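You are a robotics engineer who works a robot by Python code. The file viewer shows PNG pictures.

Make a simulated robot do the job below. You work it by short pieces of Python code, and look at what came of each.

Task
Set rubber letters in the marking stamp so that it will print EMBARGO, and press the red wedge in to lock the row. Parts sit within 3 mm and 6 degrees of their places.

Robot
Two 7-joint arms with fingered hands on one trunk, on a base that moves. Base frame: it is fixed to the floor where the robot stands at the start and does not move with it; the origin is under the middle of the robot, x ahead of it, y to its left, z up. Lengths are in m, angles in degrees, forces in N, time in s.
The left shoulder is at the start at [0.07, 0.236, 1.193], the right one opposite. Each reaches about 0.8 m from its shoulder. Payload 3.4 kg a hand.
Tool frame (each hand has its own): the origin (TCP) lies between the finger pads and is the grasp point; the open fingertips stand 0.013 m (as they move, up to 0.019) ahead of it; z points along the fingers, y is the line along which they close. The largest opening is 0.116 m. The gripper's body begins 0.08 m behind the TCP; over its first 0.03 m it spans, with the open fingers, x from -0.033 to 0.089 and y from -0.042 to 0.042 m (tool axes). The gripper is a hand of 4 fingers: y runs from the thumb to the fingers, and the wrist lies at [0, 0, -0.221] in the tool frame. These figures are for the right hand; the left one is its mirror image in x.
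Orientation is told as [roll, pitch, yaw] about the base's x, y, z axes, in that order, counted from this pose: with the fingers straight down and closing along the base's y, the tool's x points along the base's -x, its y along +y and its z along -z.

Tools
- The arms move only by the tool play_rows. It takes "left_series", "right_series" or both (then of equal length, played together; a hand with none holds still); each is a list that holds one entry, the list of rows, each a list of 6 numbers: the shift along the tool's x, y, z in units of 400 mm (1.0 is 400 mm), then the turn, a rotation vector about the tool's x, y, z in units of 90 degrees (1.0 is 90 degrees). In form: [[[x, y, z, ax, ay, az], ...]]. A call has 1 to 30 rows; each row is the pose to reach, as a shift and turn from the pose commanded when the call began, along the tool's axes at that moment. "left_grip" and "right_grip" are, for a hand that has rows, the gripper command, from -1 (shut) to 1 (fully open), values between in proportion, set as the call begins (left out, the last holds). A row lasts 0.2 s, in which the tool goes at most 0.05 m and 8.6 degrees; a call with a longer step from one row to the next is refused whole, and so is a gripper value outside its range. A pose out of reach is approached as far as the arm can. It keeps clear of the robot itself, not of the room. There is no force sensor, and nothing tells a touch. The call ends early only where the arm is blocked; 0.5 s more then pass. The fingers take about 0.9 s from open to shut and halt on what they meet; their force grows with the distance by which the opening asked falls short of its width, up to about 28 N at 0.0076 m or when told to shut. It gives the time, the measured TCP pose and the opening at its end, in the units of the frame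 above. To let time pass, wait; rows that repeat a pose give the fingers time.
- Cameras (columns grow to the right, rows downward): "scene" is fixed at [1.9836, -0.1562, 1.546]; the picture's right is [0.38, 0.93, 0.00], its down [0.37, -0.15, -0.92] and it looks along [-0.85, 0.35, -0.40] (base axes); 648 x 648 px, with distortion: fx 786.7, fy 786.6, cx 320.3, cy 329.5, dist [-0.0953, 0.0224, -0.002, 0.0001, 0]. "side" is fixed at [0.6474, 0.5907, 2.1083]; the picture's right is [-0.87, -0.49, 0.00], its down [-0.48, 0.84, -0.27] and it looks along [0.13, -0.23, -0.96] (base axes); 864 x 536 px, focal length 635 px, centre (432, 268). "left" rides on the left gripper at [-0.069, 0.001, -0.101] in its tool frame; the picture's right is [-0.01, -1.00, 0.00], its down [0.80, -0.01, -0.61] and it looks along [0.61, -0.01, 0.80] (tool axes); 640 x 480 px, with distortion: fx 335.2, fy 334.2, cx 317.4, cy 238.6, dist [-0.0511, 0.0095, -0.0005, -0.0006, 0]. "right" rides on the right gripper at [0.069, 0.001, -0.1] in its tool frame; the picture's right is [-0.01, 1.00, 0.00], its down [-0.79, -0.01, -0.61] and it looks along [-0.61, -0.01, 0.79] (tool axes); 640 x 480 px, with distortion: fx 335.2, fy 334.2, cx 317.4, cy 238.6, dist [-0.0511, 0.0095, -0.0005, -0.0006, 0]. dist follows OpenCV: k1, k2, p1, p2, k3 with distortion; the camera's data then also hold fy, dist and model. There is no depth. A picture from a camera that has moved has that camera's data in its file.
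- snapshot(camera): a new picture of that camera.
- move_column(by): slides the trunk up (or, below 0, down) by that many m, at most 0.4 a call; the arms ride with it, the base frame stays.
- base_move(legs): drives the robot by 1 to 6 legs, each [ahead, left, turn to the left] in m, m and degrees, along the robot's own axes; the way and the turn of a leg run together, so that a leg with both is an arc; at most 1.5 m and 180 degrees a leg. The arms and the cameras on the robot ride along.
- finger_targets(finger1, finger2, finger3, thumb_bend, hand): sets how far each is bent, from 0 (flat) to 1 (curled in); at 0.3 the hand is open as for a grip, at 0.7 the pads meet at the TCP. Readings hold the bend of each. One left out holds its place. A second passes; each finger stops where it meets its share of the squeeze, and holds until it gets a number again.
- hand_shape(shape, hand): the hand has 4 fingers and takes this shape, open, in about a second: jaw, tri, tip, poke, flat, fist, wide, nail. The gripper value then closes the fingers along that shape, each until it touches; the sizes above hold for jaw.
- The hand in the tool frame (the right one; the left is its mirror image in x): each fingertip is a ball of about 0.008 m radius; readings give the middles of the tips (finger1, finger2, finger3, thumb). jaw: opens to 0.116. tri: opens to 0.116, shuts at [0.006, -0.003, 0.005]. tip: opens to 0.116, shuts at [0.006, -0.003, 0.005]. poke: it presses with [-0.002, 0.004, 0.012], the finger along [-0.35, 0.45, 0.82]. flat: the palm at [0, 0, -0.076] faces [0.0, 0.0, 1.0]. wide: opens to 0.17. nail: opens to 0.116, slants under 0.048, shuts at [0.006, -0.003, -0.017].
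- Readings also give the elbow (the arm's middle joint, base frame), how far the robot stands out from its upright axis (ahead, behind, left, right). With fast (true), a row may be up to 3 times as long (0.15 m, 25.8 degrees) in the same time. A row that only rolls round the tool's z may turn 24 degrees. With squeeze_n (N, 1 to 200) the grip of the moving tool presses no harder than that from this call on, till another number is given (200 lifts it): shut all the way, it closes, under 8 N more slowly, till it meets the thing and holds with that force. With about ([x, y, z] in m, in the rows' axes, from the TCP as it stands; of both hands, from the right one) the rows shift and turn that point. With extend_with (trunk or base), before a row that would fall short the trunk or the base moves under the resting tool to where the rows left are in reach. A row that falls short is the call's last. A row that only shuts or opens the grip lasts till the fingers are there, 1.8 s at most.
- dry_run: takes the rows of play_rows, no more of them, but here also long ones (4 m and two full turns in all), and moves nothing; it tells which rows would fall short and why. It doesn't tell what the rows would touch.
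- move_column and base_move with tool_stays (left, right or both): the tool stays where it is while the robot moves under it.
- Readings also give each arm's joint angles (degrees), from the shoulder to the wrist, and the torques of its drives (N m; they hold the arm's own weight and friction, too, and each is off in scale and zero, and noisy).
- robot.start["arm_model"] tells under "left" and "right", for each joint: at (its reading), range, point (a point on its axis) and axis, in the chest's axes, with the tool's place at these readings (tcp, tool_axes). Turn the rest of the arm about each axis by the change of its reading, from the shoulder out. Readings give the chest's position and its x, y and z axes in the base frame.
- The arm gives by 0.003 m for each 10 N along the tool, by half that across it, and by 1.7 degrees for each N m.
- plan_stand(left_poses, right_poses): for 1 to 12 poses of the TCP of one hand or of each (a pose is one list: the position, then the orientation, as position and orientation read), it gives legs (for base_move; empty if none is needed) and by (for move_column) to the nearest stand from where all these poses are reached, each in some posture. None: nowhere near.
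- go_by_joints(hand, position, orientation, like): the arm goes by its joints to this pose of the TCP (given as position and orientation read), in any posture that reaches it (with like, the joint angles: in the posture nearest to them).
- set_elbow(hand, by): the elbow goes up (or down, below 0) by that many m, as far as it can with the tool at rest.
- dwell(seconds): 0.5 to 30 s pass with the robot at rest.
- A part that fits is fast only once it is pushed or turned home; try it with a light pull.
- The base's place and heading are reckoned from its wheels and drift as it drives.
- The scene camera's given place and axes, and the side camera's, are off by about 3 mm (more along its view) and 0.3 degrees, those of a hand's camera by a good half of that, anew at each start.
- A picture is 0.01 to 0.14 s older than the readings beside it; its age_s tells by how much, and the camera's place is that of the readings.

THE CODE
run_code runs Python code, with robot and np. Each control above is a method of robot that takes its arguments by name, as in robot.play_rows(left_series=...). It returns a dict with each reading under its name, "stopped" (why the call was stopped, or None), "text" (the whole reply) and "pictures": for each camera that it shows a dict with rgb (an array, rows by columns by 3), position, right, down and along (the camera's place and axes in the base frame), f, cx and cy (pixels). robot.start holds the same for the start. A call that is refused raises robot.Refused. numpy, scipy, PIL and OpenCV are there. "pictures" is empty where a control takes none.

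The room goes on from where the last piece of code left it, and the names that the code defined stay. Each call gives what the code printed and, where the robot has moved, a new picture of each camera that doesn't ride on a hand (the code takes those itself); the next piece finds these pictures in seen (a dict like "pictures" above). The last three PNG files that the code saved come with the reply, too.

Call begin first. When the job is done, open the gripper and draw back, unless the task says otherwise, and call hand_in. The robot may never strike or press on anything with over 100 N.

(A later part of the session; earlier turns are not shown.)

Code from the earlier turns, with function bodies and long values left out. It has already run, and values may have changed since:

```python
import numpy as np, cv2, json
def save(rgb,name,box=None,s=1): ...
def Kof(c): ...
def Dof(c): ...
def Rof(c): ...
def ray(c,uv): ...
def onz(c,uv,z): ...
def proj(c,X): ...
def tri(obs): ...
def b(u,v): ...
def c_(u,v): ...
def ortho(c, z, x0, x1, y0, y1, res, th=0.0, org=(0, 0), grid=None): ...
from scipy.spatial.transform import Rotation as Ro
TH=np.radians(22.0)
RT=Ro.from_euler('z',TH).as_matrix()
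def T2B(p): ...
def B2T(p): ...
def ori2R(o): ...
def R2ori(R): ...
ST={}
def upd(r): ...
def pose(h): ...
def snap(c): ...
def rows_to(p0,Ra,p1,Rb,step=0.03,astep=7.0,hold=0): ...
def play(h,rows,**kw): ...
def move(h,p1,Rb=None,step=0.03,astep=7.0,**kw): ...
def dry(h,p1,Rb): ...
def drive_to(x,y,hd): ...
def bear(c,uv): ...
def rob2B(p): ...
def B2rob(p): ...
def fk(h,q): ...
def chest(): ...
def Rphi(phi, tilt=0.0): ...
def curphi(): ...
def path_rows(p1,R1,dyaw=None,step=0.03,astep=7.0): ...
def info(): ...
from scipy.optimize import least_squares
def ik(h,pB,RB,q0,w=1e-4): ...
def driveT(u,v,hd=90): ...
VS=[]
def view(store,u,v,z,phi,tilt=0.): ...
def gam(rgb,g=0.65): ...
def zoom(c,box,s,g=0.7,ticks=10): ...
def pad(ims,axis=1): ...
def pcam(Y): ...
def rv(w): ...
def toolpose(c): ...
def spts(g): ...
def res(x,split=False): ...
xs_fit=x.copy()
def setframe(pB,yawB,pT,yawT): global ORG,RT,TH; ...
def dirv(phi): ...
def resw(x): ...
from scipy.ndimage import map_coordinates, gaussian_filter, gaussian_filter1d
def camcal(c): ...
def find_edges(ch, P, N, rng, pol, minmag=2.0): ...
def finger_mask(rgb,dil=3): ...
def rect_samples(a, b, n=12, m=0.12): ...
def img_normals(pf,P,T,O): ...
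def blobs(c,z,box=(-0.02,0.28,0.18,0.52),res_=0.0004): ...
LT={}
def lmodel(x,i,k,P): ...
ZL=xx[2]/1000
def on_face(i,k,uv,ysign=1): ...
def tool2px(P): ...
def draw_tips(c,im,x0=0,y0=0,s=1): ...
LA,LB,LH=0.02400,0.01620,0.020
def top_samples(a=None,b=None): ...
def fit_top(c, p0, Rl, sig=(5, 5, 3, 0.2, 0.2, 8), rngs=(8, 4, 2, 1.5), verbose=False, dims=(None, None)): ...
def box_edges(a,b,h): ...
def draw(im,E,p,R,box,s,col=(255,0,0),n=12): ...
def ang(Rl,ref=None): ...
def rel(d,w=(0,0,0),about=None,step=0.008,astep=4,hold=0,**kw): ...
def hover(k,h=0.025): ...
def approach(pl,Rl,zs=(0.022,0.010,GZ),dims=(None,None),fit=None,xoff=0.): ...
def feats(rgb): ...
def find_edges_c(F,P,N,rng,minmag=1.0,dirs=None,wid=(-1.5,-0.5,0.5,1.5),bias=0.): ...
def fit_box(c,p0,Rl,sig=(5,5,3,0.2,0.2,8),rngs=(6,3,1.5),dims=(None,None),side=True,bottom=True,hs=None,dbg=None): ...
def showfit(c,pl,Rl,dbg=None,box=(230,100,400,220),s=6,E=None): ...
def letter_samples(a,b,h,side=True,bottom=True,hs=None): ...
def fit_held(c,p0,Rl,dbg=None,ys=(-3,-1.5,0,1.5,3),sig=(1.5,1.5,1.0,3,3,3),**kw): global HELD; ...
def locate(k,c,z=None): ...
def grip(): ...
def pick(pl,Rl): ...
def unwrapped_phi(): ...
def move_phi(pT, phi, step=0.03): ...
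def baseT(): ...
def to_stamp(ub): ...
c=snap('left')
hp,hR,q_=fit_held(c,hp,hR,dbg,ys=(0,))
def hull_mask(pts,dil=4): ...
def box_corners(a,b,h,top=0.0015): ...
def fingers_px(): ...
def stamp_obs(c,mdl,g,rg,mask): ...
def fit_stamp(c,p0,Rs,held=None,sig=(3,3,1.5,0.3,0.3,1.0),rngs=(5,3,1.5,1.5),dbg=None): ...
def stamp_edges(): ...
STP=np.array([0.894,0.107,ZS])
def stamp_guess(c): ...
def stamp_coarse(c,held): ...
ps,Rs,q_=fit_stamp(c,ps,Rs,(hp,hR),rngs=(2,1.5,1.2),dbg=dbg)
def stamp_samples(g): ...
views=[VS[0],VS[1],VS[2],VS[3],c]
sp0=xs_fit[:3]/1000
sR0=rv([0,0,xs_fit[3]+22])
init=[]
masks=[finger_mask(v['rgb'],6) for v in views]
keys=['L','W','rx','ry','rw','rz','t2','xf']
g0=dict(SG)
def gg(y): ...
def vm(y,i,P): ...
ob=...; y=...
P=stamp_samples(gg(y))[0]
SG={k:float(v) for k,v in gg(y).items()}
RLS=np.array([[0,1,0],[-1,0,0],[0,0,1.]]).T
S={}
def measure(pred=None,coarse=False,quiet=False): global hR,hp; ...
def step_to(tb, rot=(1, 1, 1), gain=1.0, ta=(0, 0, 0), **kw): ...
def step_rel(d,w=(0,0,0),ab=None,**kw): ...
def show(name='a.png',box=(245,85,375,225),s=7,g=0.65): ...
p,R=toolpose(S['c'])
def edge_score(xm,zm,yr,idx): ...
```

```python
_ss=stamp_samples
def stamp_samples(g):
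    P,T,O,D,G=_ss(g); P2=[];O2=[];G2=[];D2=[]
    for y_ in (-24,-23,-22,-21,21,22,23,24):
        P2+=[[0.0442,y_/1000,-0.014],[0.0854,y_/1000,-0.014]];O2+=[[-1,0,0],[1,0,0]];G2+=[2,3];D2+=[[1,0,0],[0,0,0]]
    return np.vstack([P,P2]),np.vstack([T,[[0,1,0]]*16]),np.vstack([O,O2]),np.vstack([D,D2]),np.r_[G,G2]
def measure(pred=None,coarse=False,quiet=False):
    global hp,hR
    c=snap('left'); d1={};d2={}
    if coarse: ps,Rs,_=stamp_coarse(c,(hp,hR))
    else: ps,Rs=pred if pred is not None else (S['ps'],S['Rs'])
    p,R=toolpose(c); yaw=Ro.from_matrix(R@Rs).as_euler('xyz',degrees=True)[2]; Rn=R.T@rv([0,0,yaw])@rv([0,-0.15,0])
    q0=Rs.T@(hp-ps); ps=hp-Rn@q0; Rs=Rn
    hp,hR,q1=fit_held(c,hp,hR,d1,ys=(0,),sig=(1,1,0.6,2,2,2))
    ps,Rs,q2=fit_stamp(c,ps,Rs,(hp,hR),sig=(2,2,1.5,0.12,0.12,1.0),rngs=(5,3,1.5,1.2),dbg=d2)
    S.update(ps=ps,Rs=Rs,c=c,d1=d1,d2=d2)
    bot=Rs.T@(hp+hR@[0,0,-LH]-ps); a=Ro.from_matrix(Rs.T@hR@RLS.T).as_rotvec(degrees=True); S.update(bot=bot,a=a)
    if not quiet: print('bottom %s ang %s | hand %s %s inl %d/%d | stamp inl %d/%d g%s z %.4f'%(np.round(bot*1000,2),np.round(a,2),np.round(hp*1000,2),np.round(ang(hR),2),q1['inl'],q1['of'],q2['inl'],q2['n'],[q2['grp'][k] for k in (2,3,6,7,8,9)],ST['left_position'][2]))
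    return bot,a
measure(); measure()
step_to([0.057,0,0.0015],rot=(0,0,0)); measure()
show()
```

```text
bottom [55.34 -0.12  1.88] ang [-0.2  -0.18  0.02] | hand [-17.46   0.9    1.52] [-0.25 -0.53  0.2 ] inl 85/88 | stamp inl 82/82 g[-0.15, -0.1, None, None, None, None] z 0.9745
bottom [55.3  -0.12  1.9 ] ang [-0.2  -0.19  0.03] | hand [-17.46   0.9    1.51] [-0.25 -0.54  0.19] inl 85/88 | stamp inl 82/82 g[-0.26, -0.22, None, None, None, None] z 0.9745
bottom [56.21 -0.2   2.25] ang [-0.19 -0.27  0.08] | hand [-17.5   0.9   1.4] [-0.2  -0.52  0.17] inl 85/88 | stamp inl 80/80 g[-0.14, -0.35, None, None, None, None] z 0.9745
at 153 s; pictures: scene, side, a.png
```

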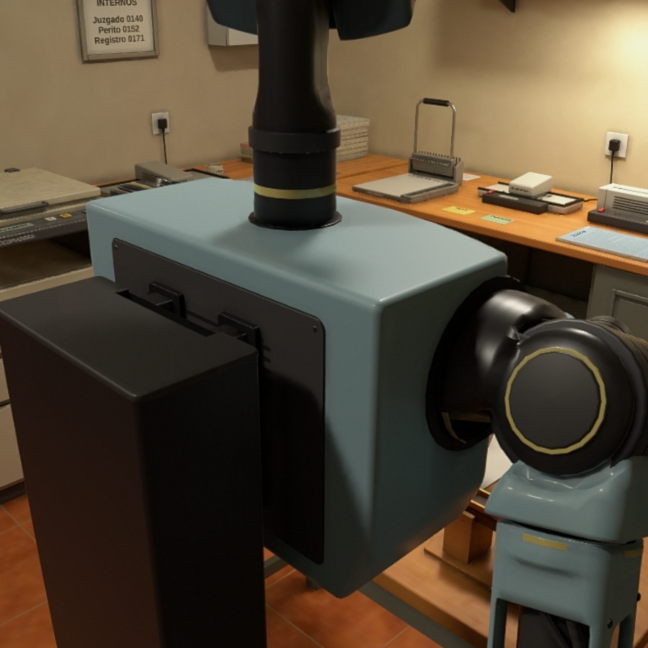

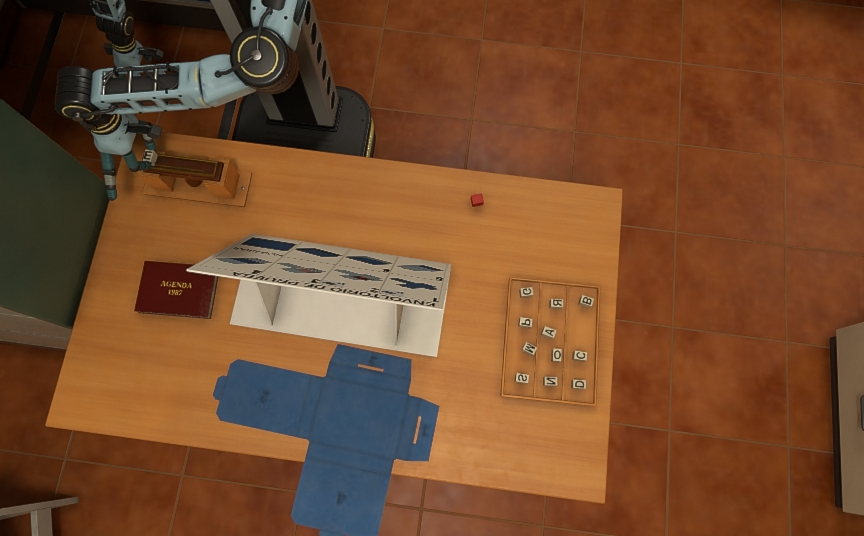

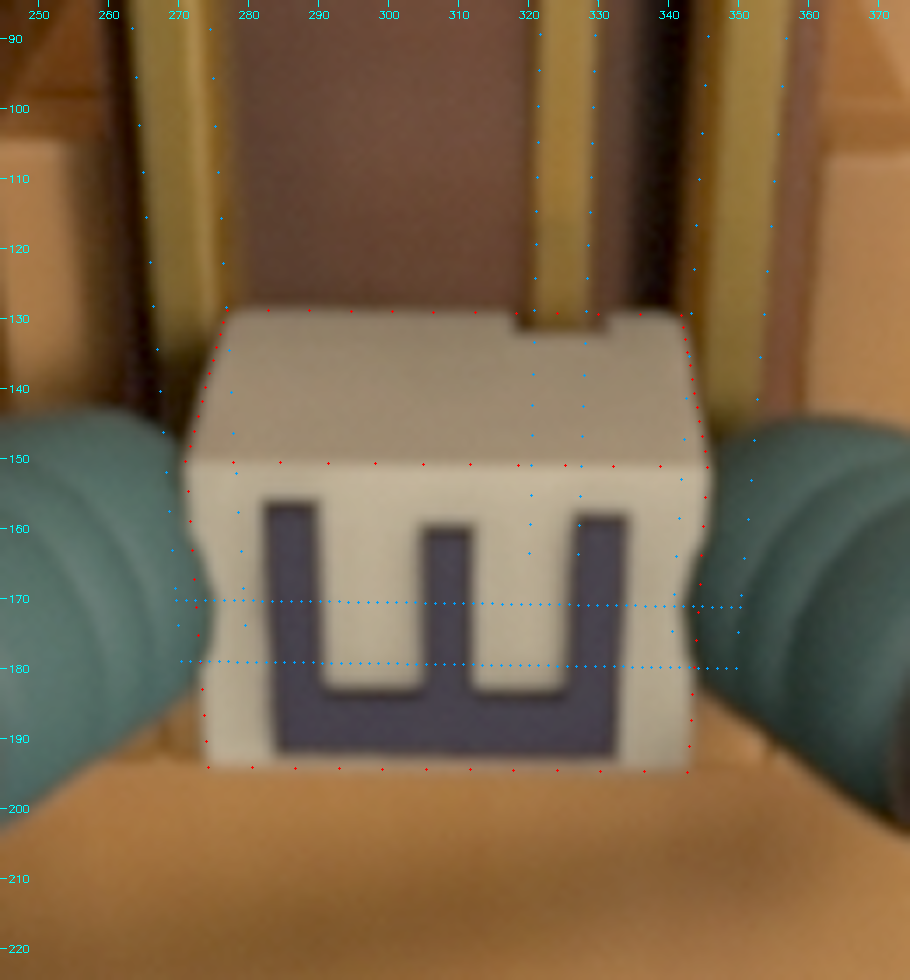

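```python
step_to([None,None,0.0010],rot=(0,0,0)); measure()
step_to([None,-0.0+S['bot'][1]*0.4,-0.0015],rot=(0,0,0),step=0.001); measure()
show()
```

```text
bottom [56.11 -0.15  1.1 ] ang [-0.04 -0.14  0.05] | hand [-17.47   0.9    1.49] [-0.14 -0.54  0.14] inl 85/88 | stamp inl 81/81 g[-0.12, -0.13, None, None, None, None] z 0.9732
bottom [56.09 -0.48 -0.08] ang [ 0.   -0.33  0.08] | hand [-17.51   0.89   1.37] [-0.04 -0.48  0.13] inl 85/88 | stamp inl 81/82 g[-0.1, -0.26, None, None, None, None] z 0.9729
at 155 s; pictures: scene, side, a.png
```

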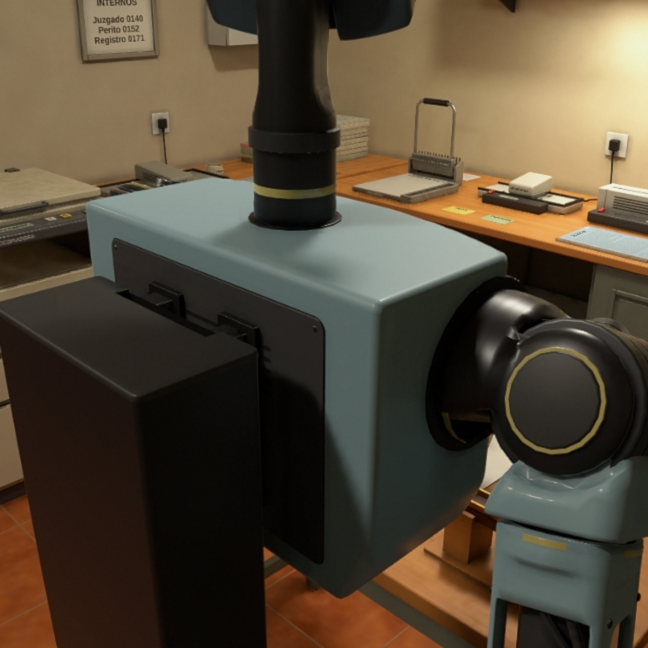

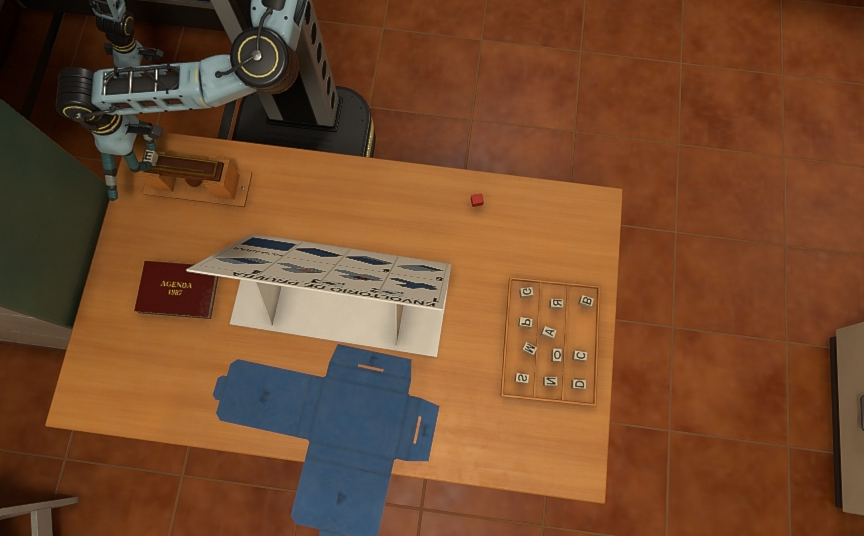

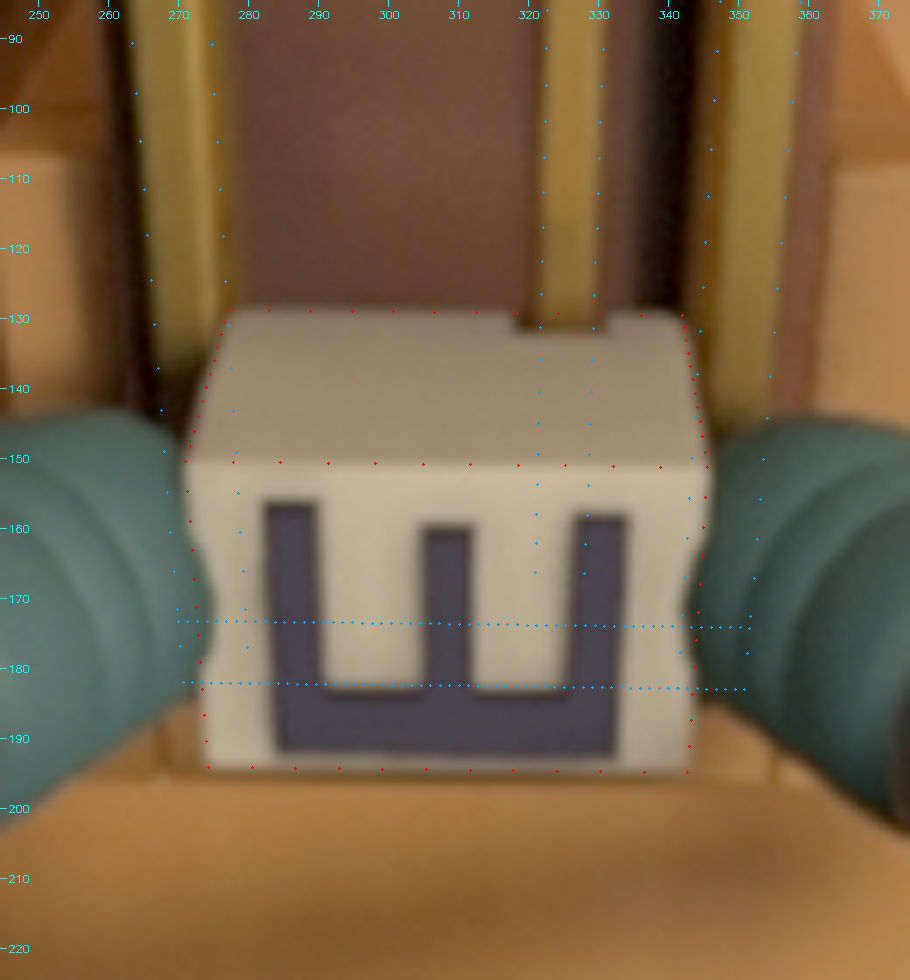

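```python
def nudge(dx,dy,dz,**kw): step_rel(S['Rs']@(np.array([dx,dy,dz])/1000),**kw); return measure()
nudge(0,0.6,0.3,hold=1)
nudge(0,0,-1.0,hold=1)
show()
```

```text
bottom [56.1   0.43 -0.28] ang [-0.3  -0.31 -0.01] | hand [-17.49   0.88   1.41] [-0.34 -0.51  0.22] inl 85/88 | stamp inl 82/82 g[-0.47, -0.24, None, None, None, None] z 0.9733
bottom [55.89  0.52 -0.71] ang [-0.15 -0.3  -0.05] | hand [-17.51   0.88   1.35] [-0.38 -0.46  0.23] inl 85/88 | stamp inl 81/81 g[-0.26, -0.36, None, None, None, None] z 0.9716
at 156 s; pictures: scene, side, a.png
```

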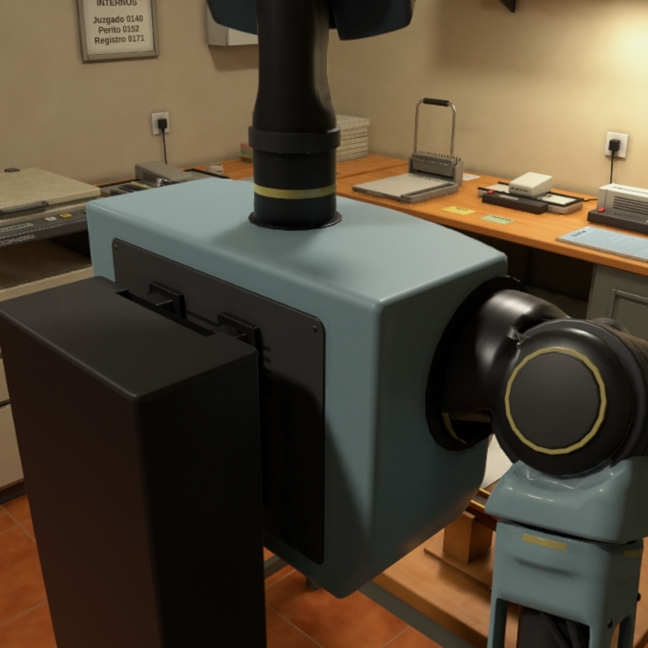

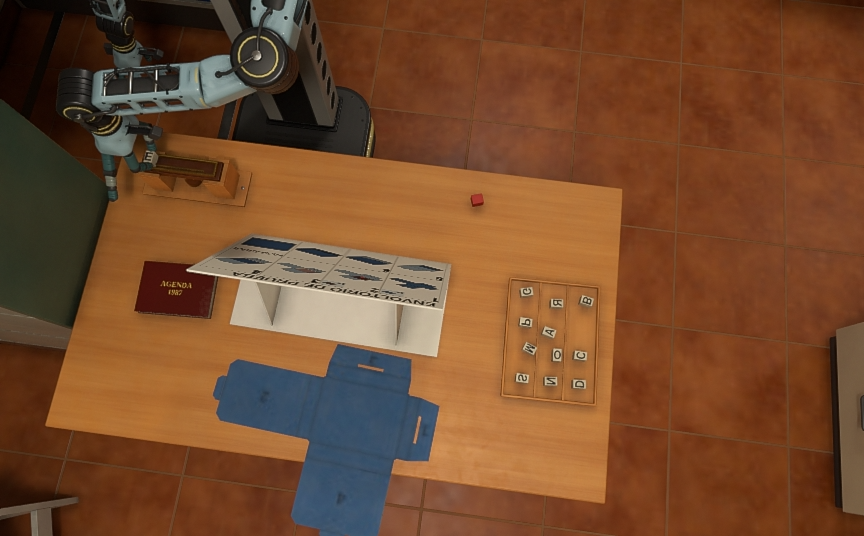

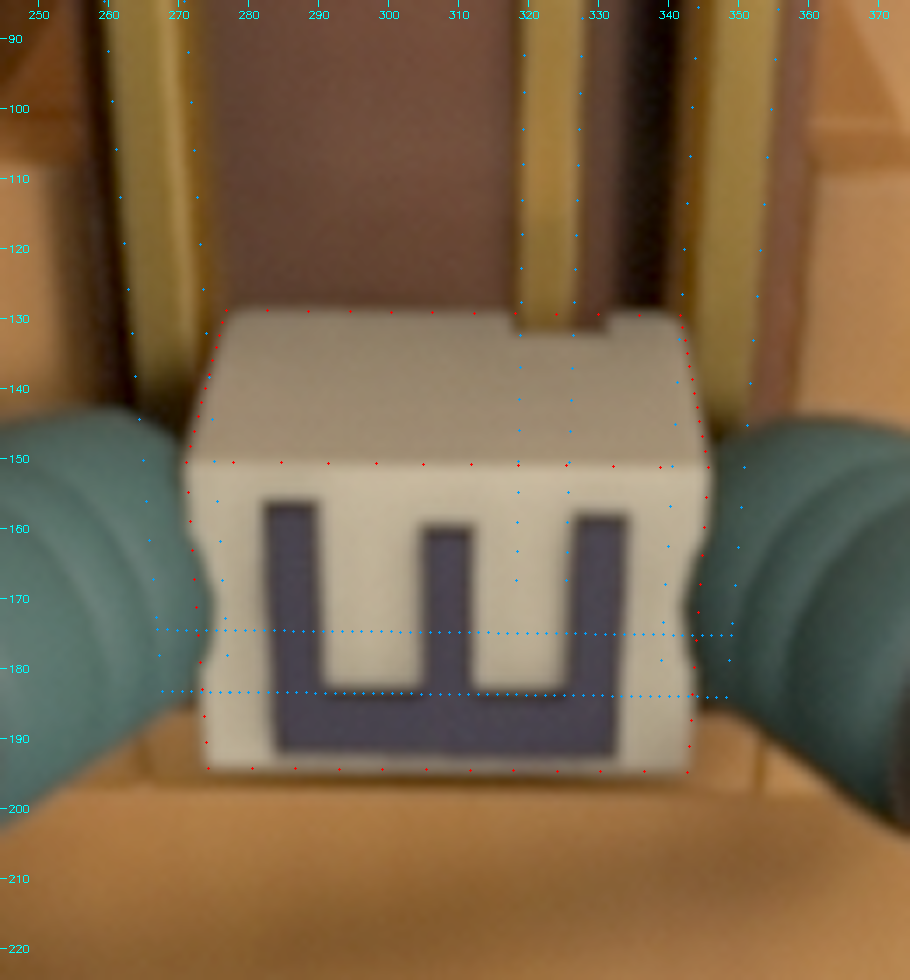

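```python
nudge(0,-0.4,0,hold=1)
nudge(0,0,-1.5,hold=1)
show()
```

```text
bottom [55.87  0.49 -0.95] ang [-0.14 -0.29  0.03] | hand [-17.5    0.88   1.38] [-0.31 -0.47  0.21] inl 85/88 | stamp inl 82/82 g[-0.29, -0.24, None, None, None, None] z 0.9715
bottom [55.51  0.18 -2.01] ang [-0.25 -0.35  0.02] | hand [-17.52   0.88   1.34] [-0.28 -0.46  0.17] inl 85/88 | stamp inl 82/82 g[-0.21, -0.35, None, None, None, None] z 0.9711
at 157 s; pictures: scene, side, a.png
```

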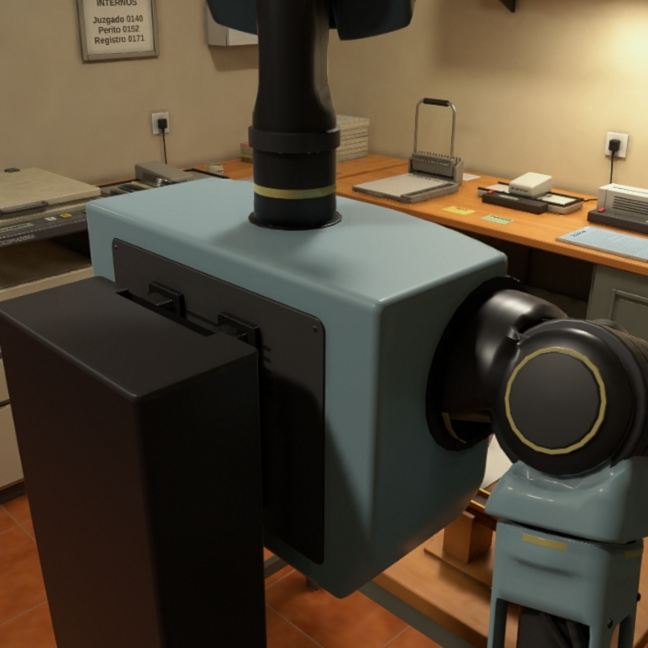

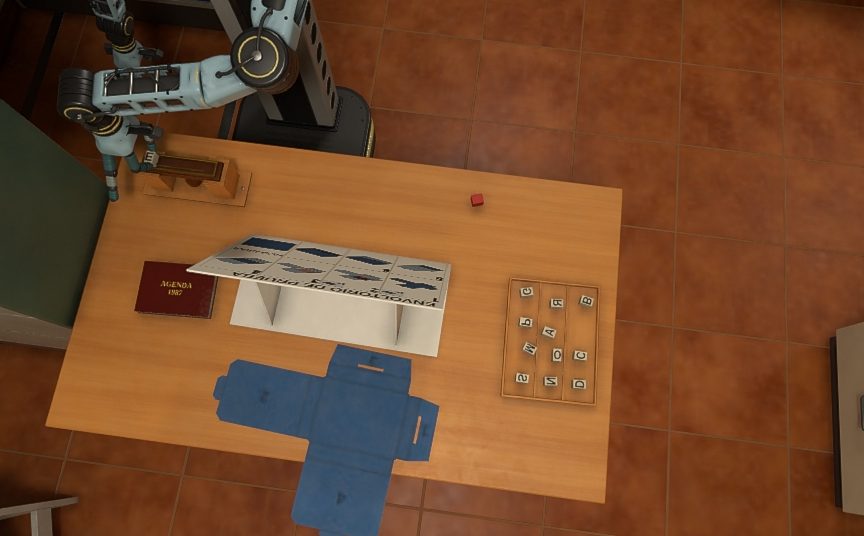

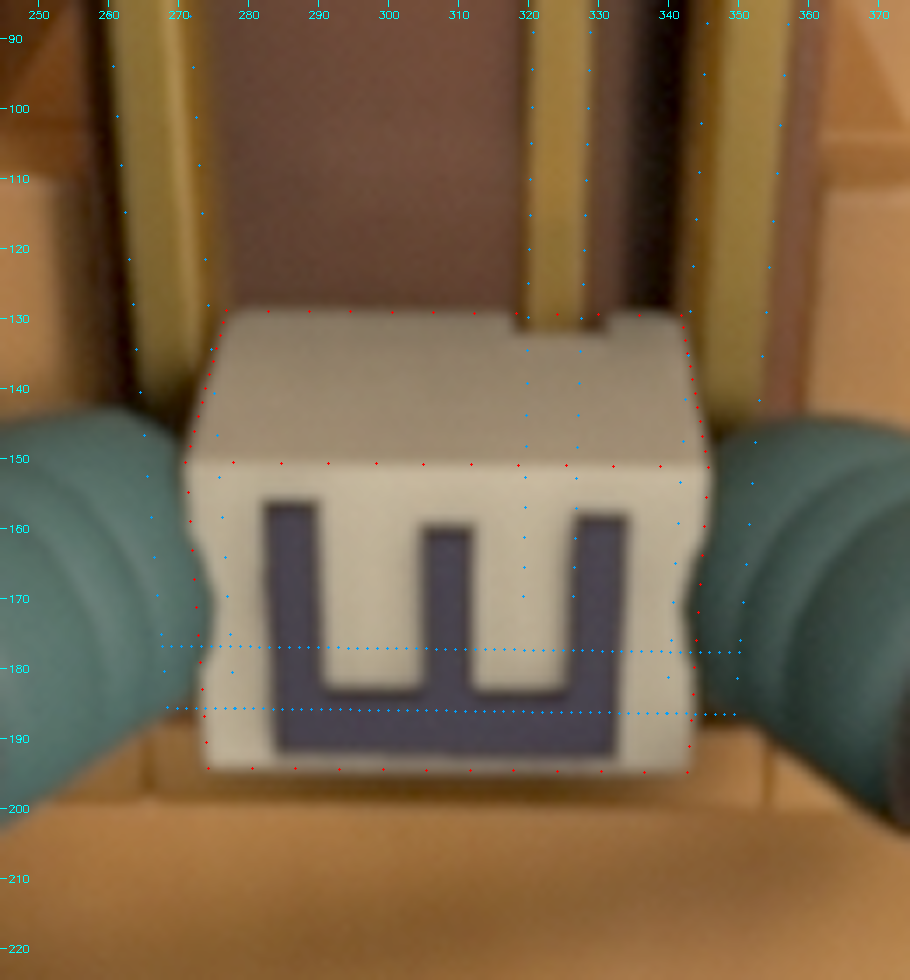

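```python
nudge(0.7,-0.1,-2.5,step=0.001)
nudge(0.7,0,-2.0,step=0.001)
nudge(0.8,0,-0.5,step=0.001,hold=1)
show()
```

```text
bottom [56.76 -0.02 -4.12] ang [ 0.16 -0.33  0.14] | hand [-17.52   0.88   1.31] [ 0.03 -0.42  0.05] inl 85/88 | stamp inl 81/82 g[-0.25, -0.05, None, None, None, None] z 0.9683
bottom [57.08  0.26 -7.29] ang [ 0.39 -0.44  0.25] | hand [-17.53   0.88   1.28] [ 0.32 -0.41 -0.05] inl 84/88 | stamp inl 79/79 g[-0.28, -0.29, None, None, None, None] z 0.9635
bottom [58.4   0.24 -8.03] ang [ 0.47 -0.34  0.27] | hand [-17.52   0.88   1.29] [ 0.38 -0.41 -0.05] inl 83/88 | stamp inl 79/80 g[-0.13, -0.13, None, None, None, None] z 0.9641
at 159 s; pictures: scene, side, a.png
```

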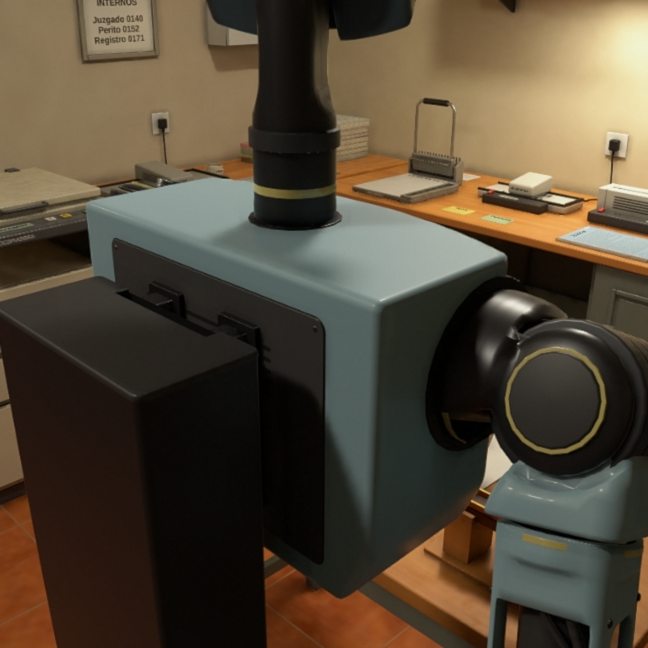

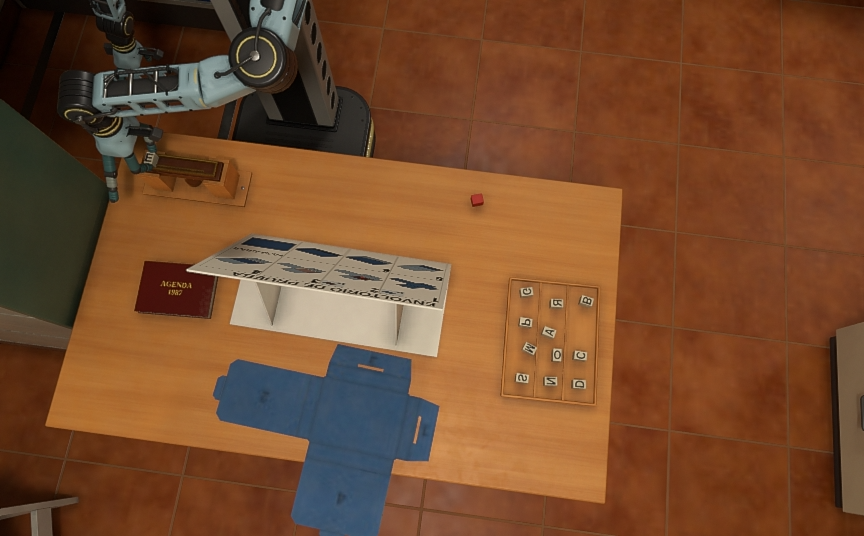

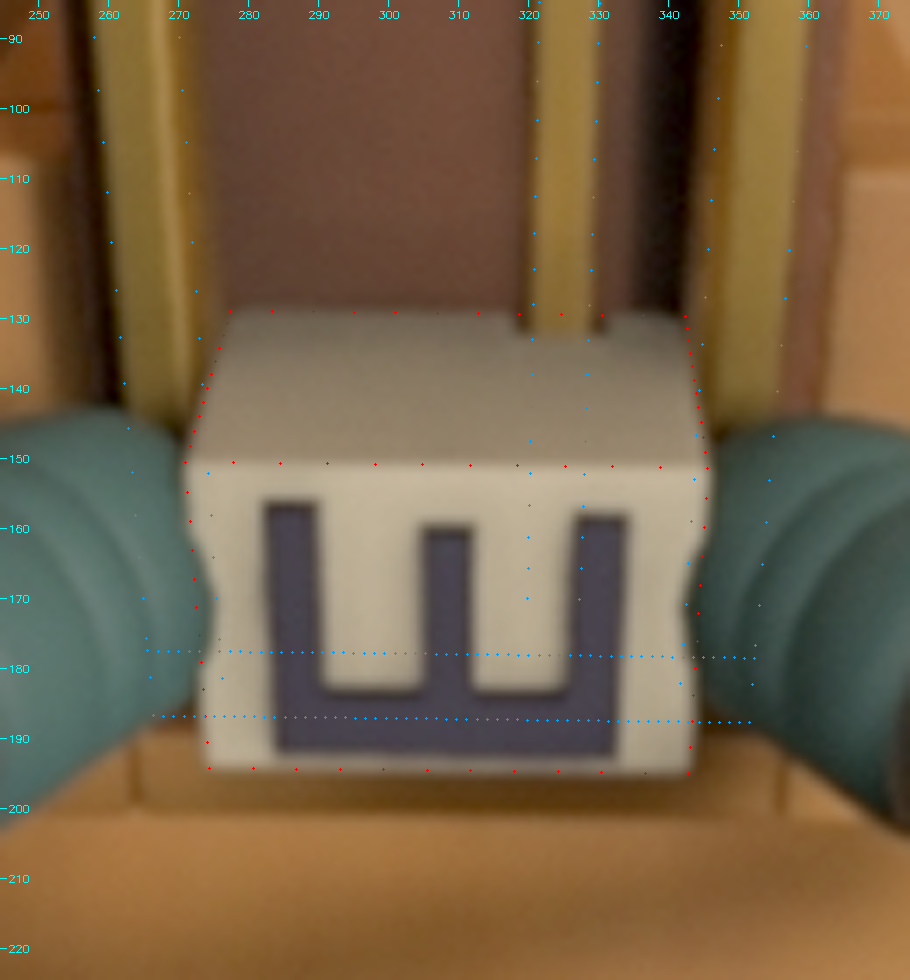

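```python
nudge(0.5,-0.1,0,hold=1)
nudge(0.4,0,-0.3,hold=1)
def release():
    b=ST['left_bend']; r=upd(robot.finger_targets(hand='left',finger1=b[0]-0.045,thumb_bend=b[3]-0.045)); print('open',r['left_grip_width'])
    return measure()
release(); show()
```

```text
bottom [58.66  0.49 -8.28] ang [ 0.17 -0.22  0.24] | hand [-17.51   0.87   1.31] [ 0.15 -0.54  0.02] inl 85/88 | stamp inl 77/78 g[-0.24, -0.06, None, None, None, None] z 0.9642
bottom [58.8   0.53 -8.17] ang [0.09 0.25 0.3 ] | hand [-17.5    0.88   1.35] [-0.02 -1.   -0.1 ] inl 85/88 | stamp inl 78/78 g[-0.09, -0.31, None, None, None, None] z 0.9643
open 0.0322
bottom [58.33  0.62 -8.96] ang [0.61 0.05 0.61] | hand [-18.05   0.97   2.14] [ 0.51 -0.77 -0.42] inl 88/88 | stamp inl 84/85 g[-0.07, -0.0, None, None, None, None] z 0.9643
at 161 s; pictures: scene, side, a.png
```

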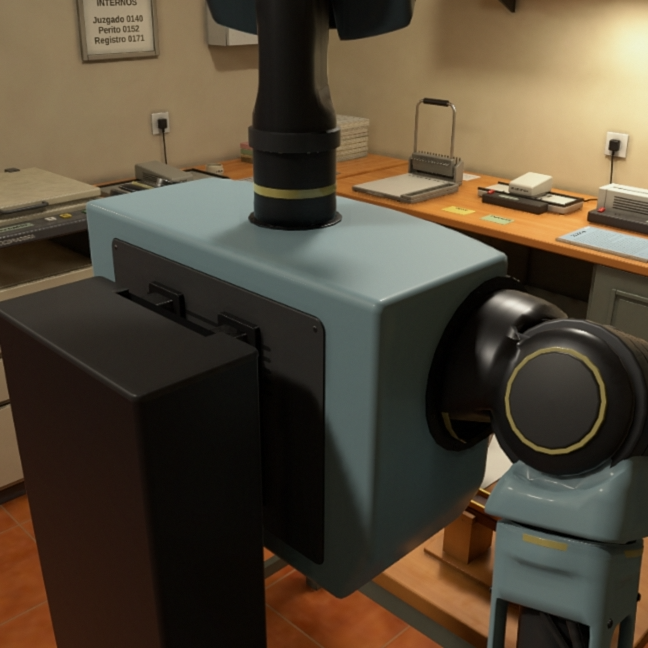

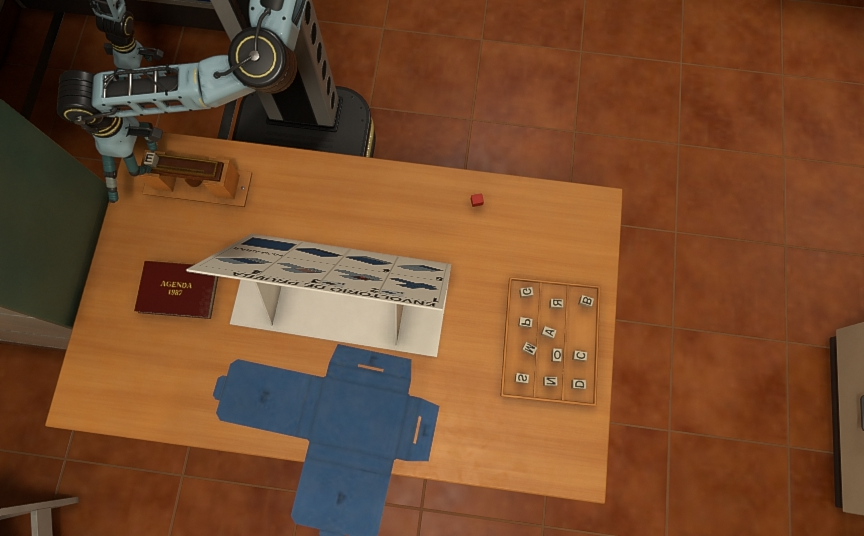

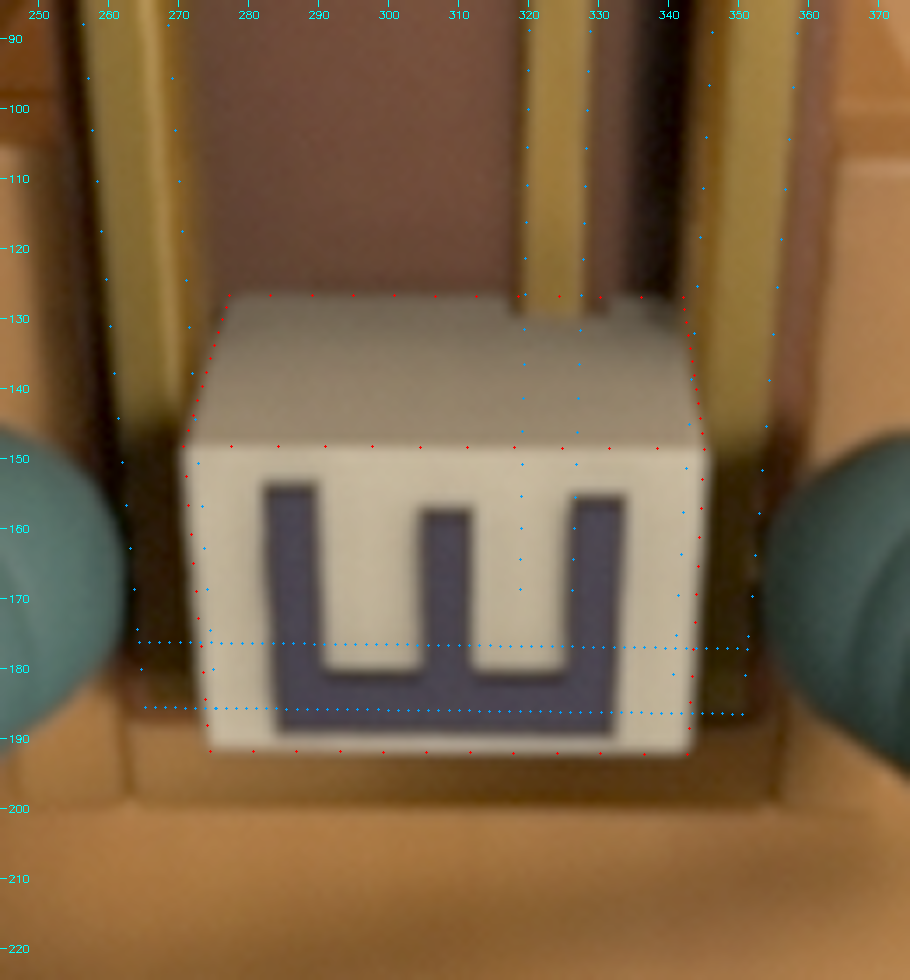

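```python
PLACED=[0.0583]; SEAT={'E':S['bot'].copy()}
def leave_stamp():
    rel([0,0,-0.008],step=0.003); rel([0,0,-0.03],step=0.01)
    upd(robot.finger_targets(hand='left',finger1=0.59,thumb_bend=0.59))
    b=baseT(); move_phi([b[0]-0.06,b[1]+0.40,1.04],-180)
def register_tray(c):
    global LT
    bl=np.array(blobs(camcal(c),ZL,box=(-0.05,0.31,0.17,0.55))); ks=list(LT); A=np.array([LT[k][:2] for k in ks]); best=None
    for dx in np.arange(-0.04,0.041,0.004):
        for dy in np.arange(-0.04,0.041,0.004):
            d=np.linalg.norm(bl[:,None,:2]-(A+[dx,dy])[None],axis=2); sc_=np.minimum(d.min(1),0.01).sum()
            if best is None or sc_<best[0]: best=(sc_,d)
    d=best[1]; m=d.min(1)<0.009; Bp=bl[m,:2]; Ap=A[d.argmin(1)[m]]
    a0,b0=Ap.mean(0),Bp.mean(0); Hm=(Ap-a0).T@(Bp-b0); th=np.degrees(np.arctan2(Hm[0,1]-Hm[1,0],Hm[0,0]+Hm[1,1]))
    r=(Ap-a0)@rv([0,0,th])[:2,:2].T+b0-Bp
    print('tray: matched',[ks[i] for i in d.argmin(1)[m]],'of',len(bl),'shift',b0-a0,'turn %.2f'%th,'max res %.4f'%np.abs(r).max())
    assert m.sum()>=4
    setframe(T2B([b0[0],b0[1],0]),np.degrees(TH)+th,a0,0)
def to_tray():
    driveT(0.40,-0.30)
    move_phi([0.15,0.16,1.02],-90)
    driveT(0.40,-0.17)
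    move_phi([0.125,0.31,0.97],-90); c=snap('left'); register_tray(c); return c
def go_hover(k):
    l=LT[k]; phi=(l[2]+90+190)%360-190; p,R=hover(k,0.04)
    move_phi(B2T(p)+[0,0,0.02],phi); move('left',p,R); info()
    c=snap('left'); pl,Rl,q_=locate(k,c); print(pl*1000,ang(Rl),q_)
    save(showfit(c,pl,Rl,box=(200,40,440,240),s=4),'b.png'); return pl,Rl
leave_stamp(); c=to_tray(); save(c['rgb'],'a.png')
pl,Rl=go_hover('M')
```

```text
base [1.0441, -0.1786, 109.2] 168.9
base [0.9944, -0.0645, 109.3] 175.1
move err [-0.0009  0.0014 -0.0034] [-0.3489  0.0909 -0.3648] time: 176.3
left_position: [0.5715, 0.3031, 0.9666]
left_orientation: [-0.2, -0.3, -71.1]
left_grip_width: 0.0338
left_shape: fingers
left_bend: [0.59, 0.0, 0.0, 0.59]
left_fingertips: [[-0.0183, 0.0253, 0.0058], [0.0196, 0.0949, -0.0135], [0.0195, -0.0954, -0.0155], [-0.0189, -0.0236, 0.005]]
left_
tray: matched ['G', 'B', 'R', 'P', 'A', 'C', 'O', 'D', 'N', 'S'] of 10 shift [-0.0033 -0.0069] turn 0.20 max res 0.0004
frame [ 0.5571 -0.0398  0.    ] 19.467721688150018
t 178.4 TCP(T) [0.1814 0.3915 0.9211] phi -111.6 ori [0.1, 0.2, -92.1] q [61.7, 31.8, -75.8, 65.1, 68.7, -78.8, -79.0] elbow(T) [0.045  0.1255 1.2126] chest z 1.3229
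no blob for M (0.11987445068359374, 0.37826439208984375, -87.79740142822266, 0.02325972595214844, 0.015757580566406252)
[-21.4499   0.5549  44.7468] [-0.1149  0.2533  0.2102] {'n': 74, 'of': 94, 'med': 0.17, 'inl': 57, 'grp': [0.01, 0.03, -1.07, -0.2, 0.18, 1.35, -0.15]}
at 178 s; pictures: scene, side, a.png, b.png
```

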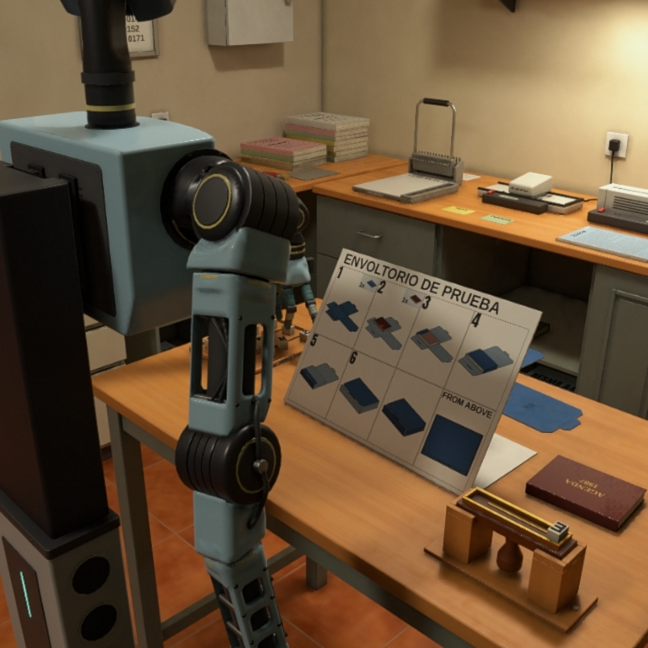

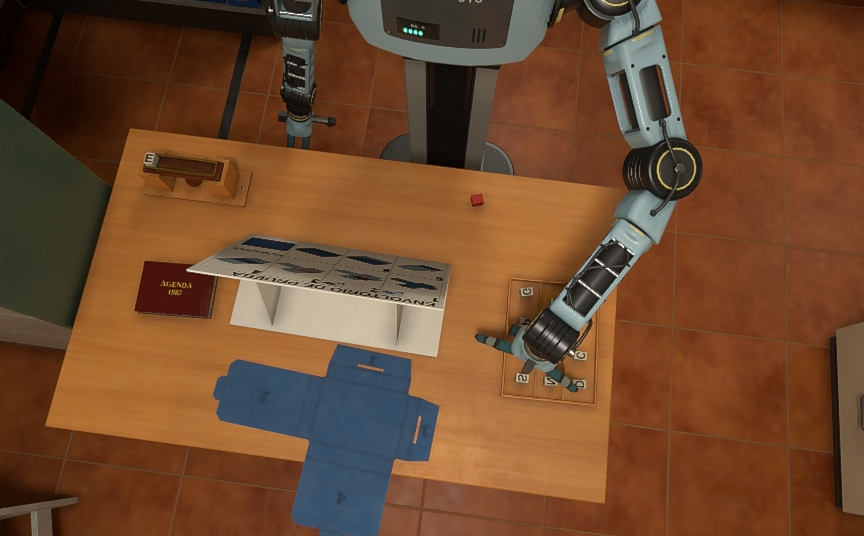

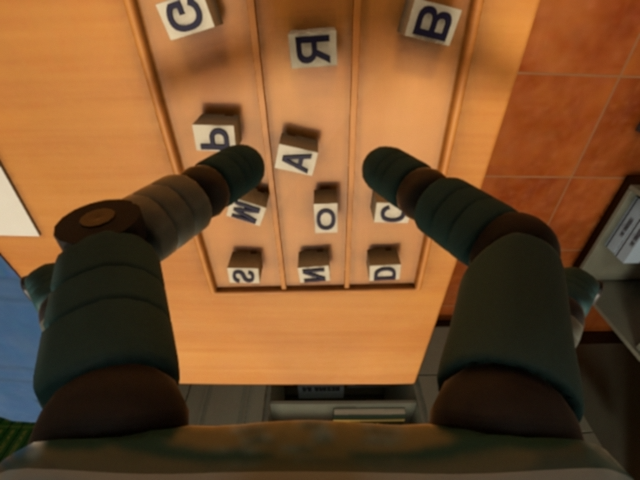

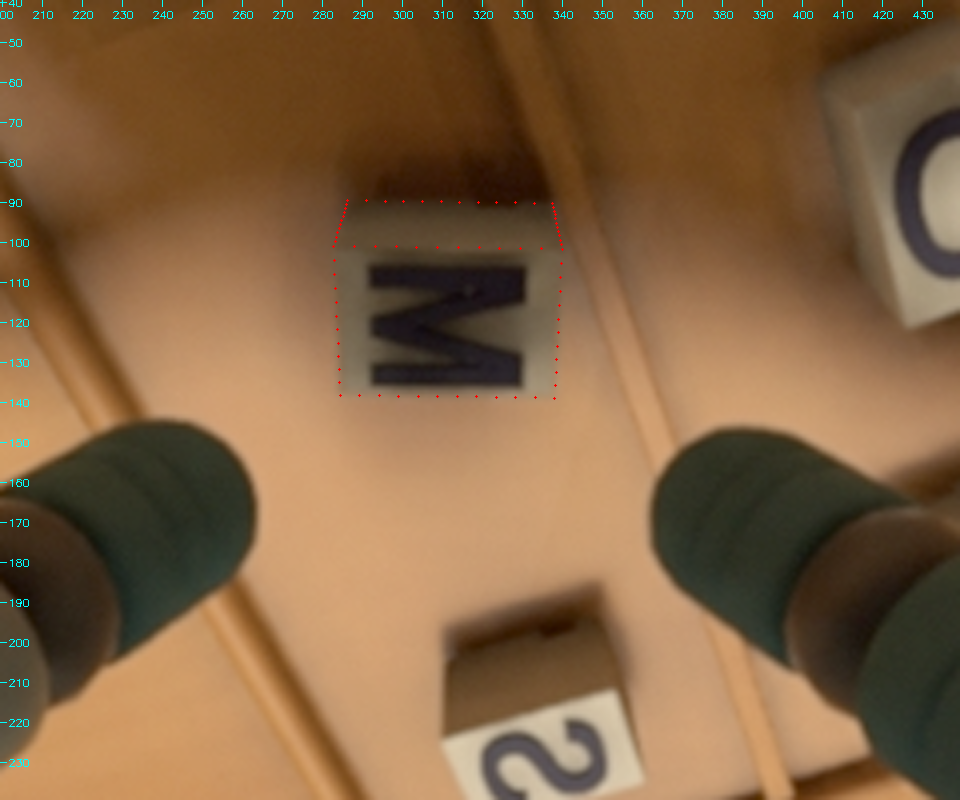

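```python
hp,hR=pick(pl,Rl)
```

```text
z 0.025 -> [-17.9526   0.1271  26.6324] [-0.0922  0.3044  0.3814] {'n': 55, 'of': 94, 'med': 0.15, 'inl': 51, 'grp': [0.22, 0.67, -0.59, -0.09, 0.03, 0.07, -0.08]} TCP [0.1792 0.3892 0.9028]
z 0.012 -> [-17.9453  -0.3373  10.8498] [-0.1023  0.3481 -0.1397] {'n': 61, 'of': 94, 'med': 0.13, 'inl': 55, 'grp': [0.25, 0.08, -0.91, -0.12, 0.04, 0.09, -0.12]} TCP [0.1813 0.3894 0.8864]
z 0.005 -> [-18.9218   0.2708   5.6891] [-0.1321  0.4289 -0.0492] {'n': 62, 'of': 94, 'med': 0.16, 'inl': 60, 'grp': [0.2, 0.29, -0.51, -0.17, 0.02, -0.02, -0.17]} TCP [0.1801 0.3897 0.8812]
z 0.001 -> [-19.0379   0.058    0.9033] [-0.1177  0.5155 -0.2029] {'n': 69, 'of': 94, 'med': 0.21, 'inl': 64, 'grp': [0.27, 0.24, -1.51, -0.24, -0.02, -0.03, -0.15]} TCP [0.1803 0.3917 0.8777]
grip 0.0216 [0.61, 0.0, 0.0, 0.67] [-0.0192, 0.0198, 0.0054] [-0.0179, -0.0155, 0.0068]
held [-19.1912   1.4514   2.1578] [-0.0439  0.852  -0.1283] {'n': 64, 'of': 88, 'med': 0.1, 'inl': 62, 'grp': [0.0, -0.03, None, -0.06, 0.03, 0.12, -0.04]}
at 185 s; pictures: scene, side, a.png
```

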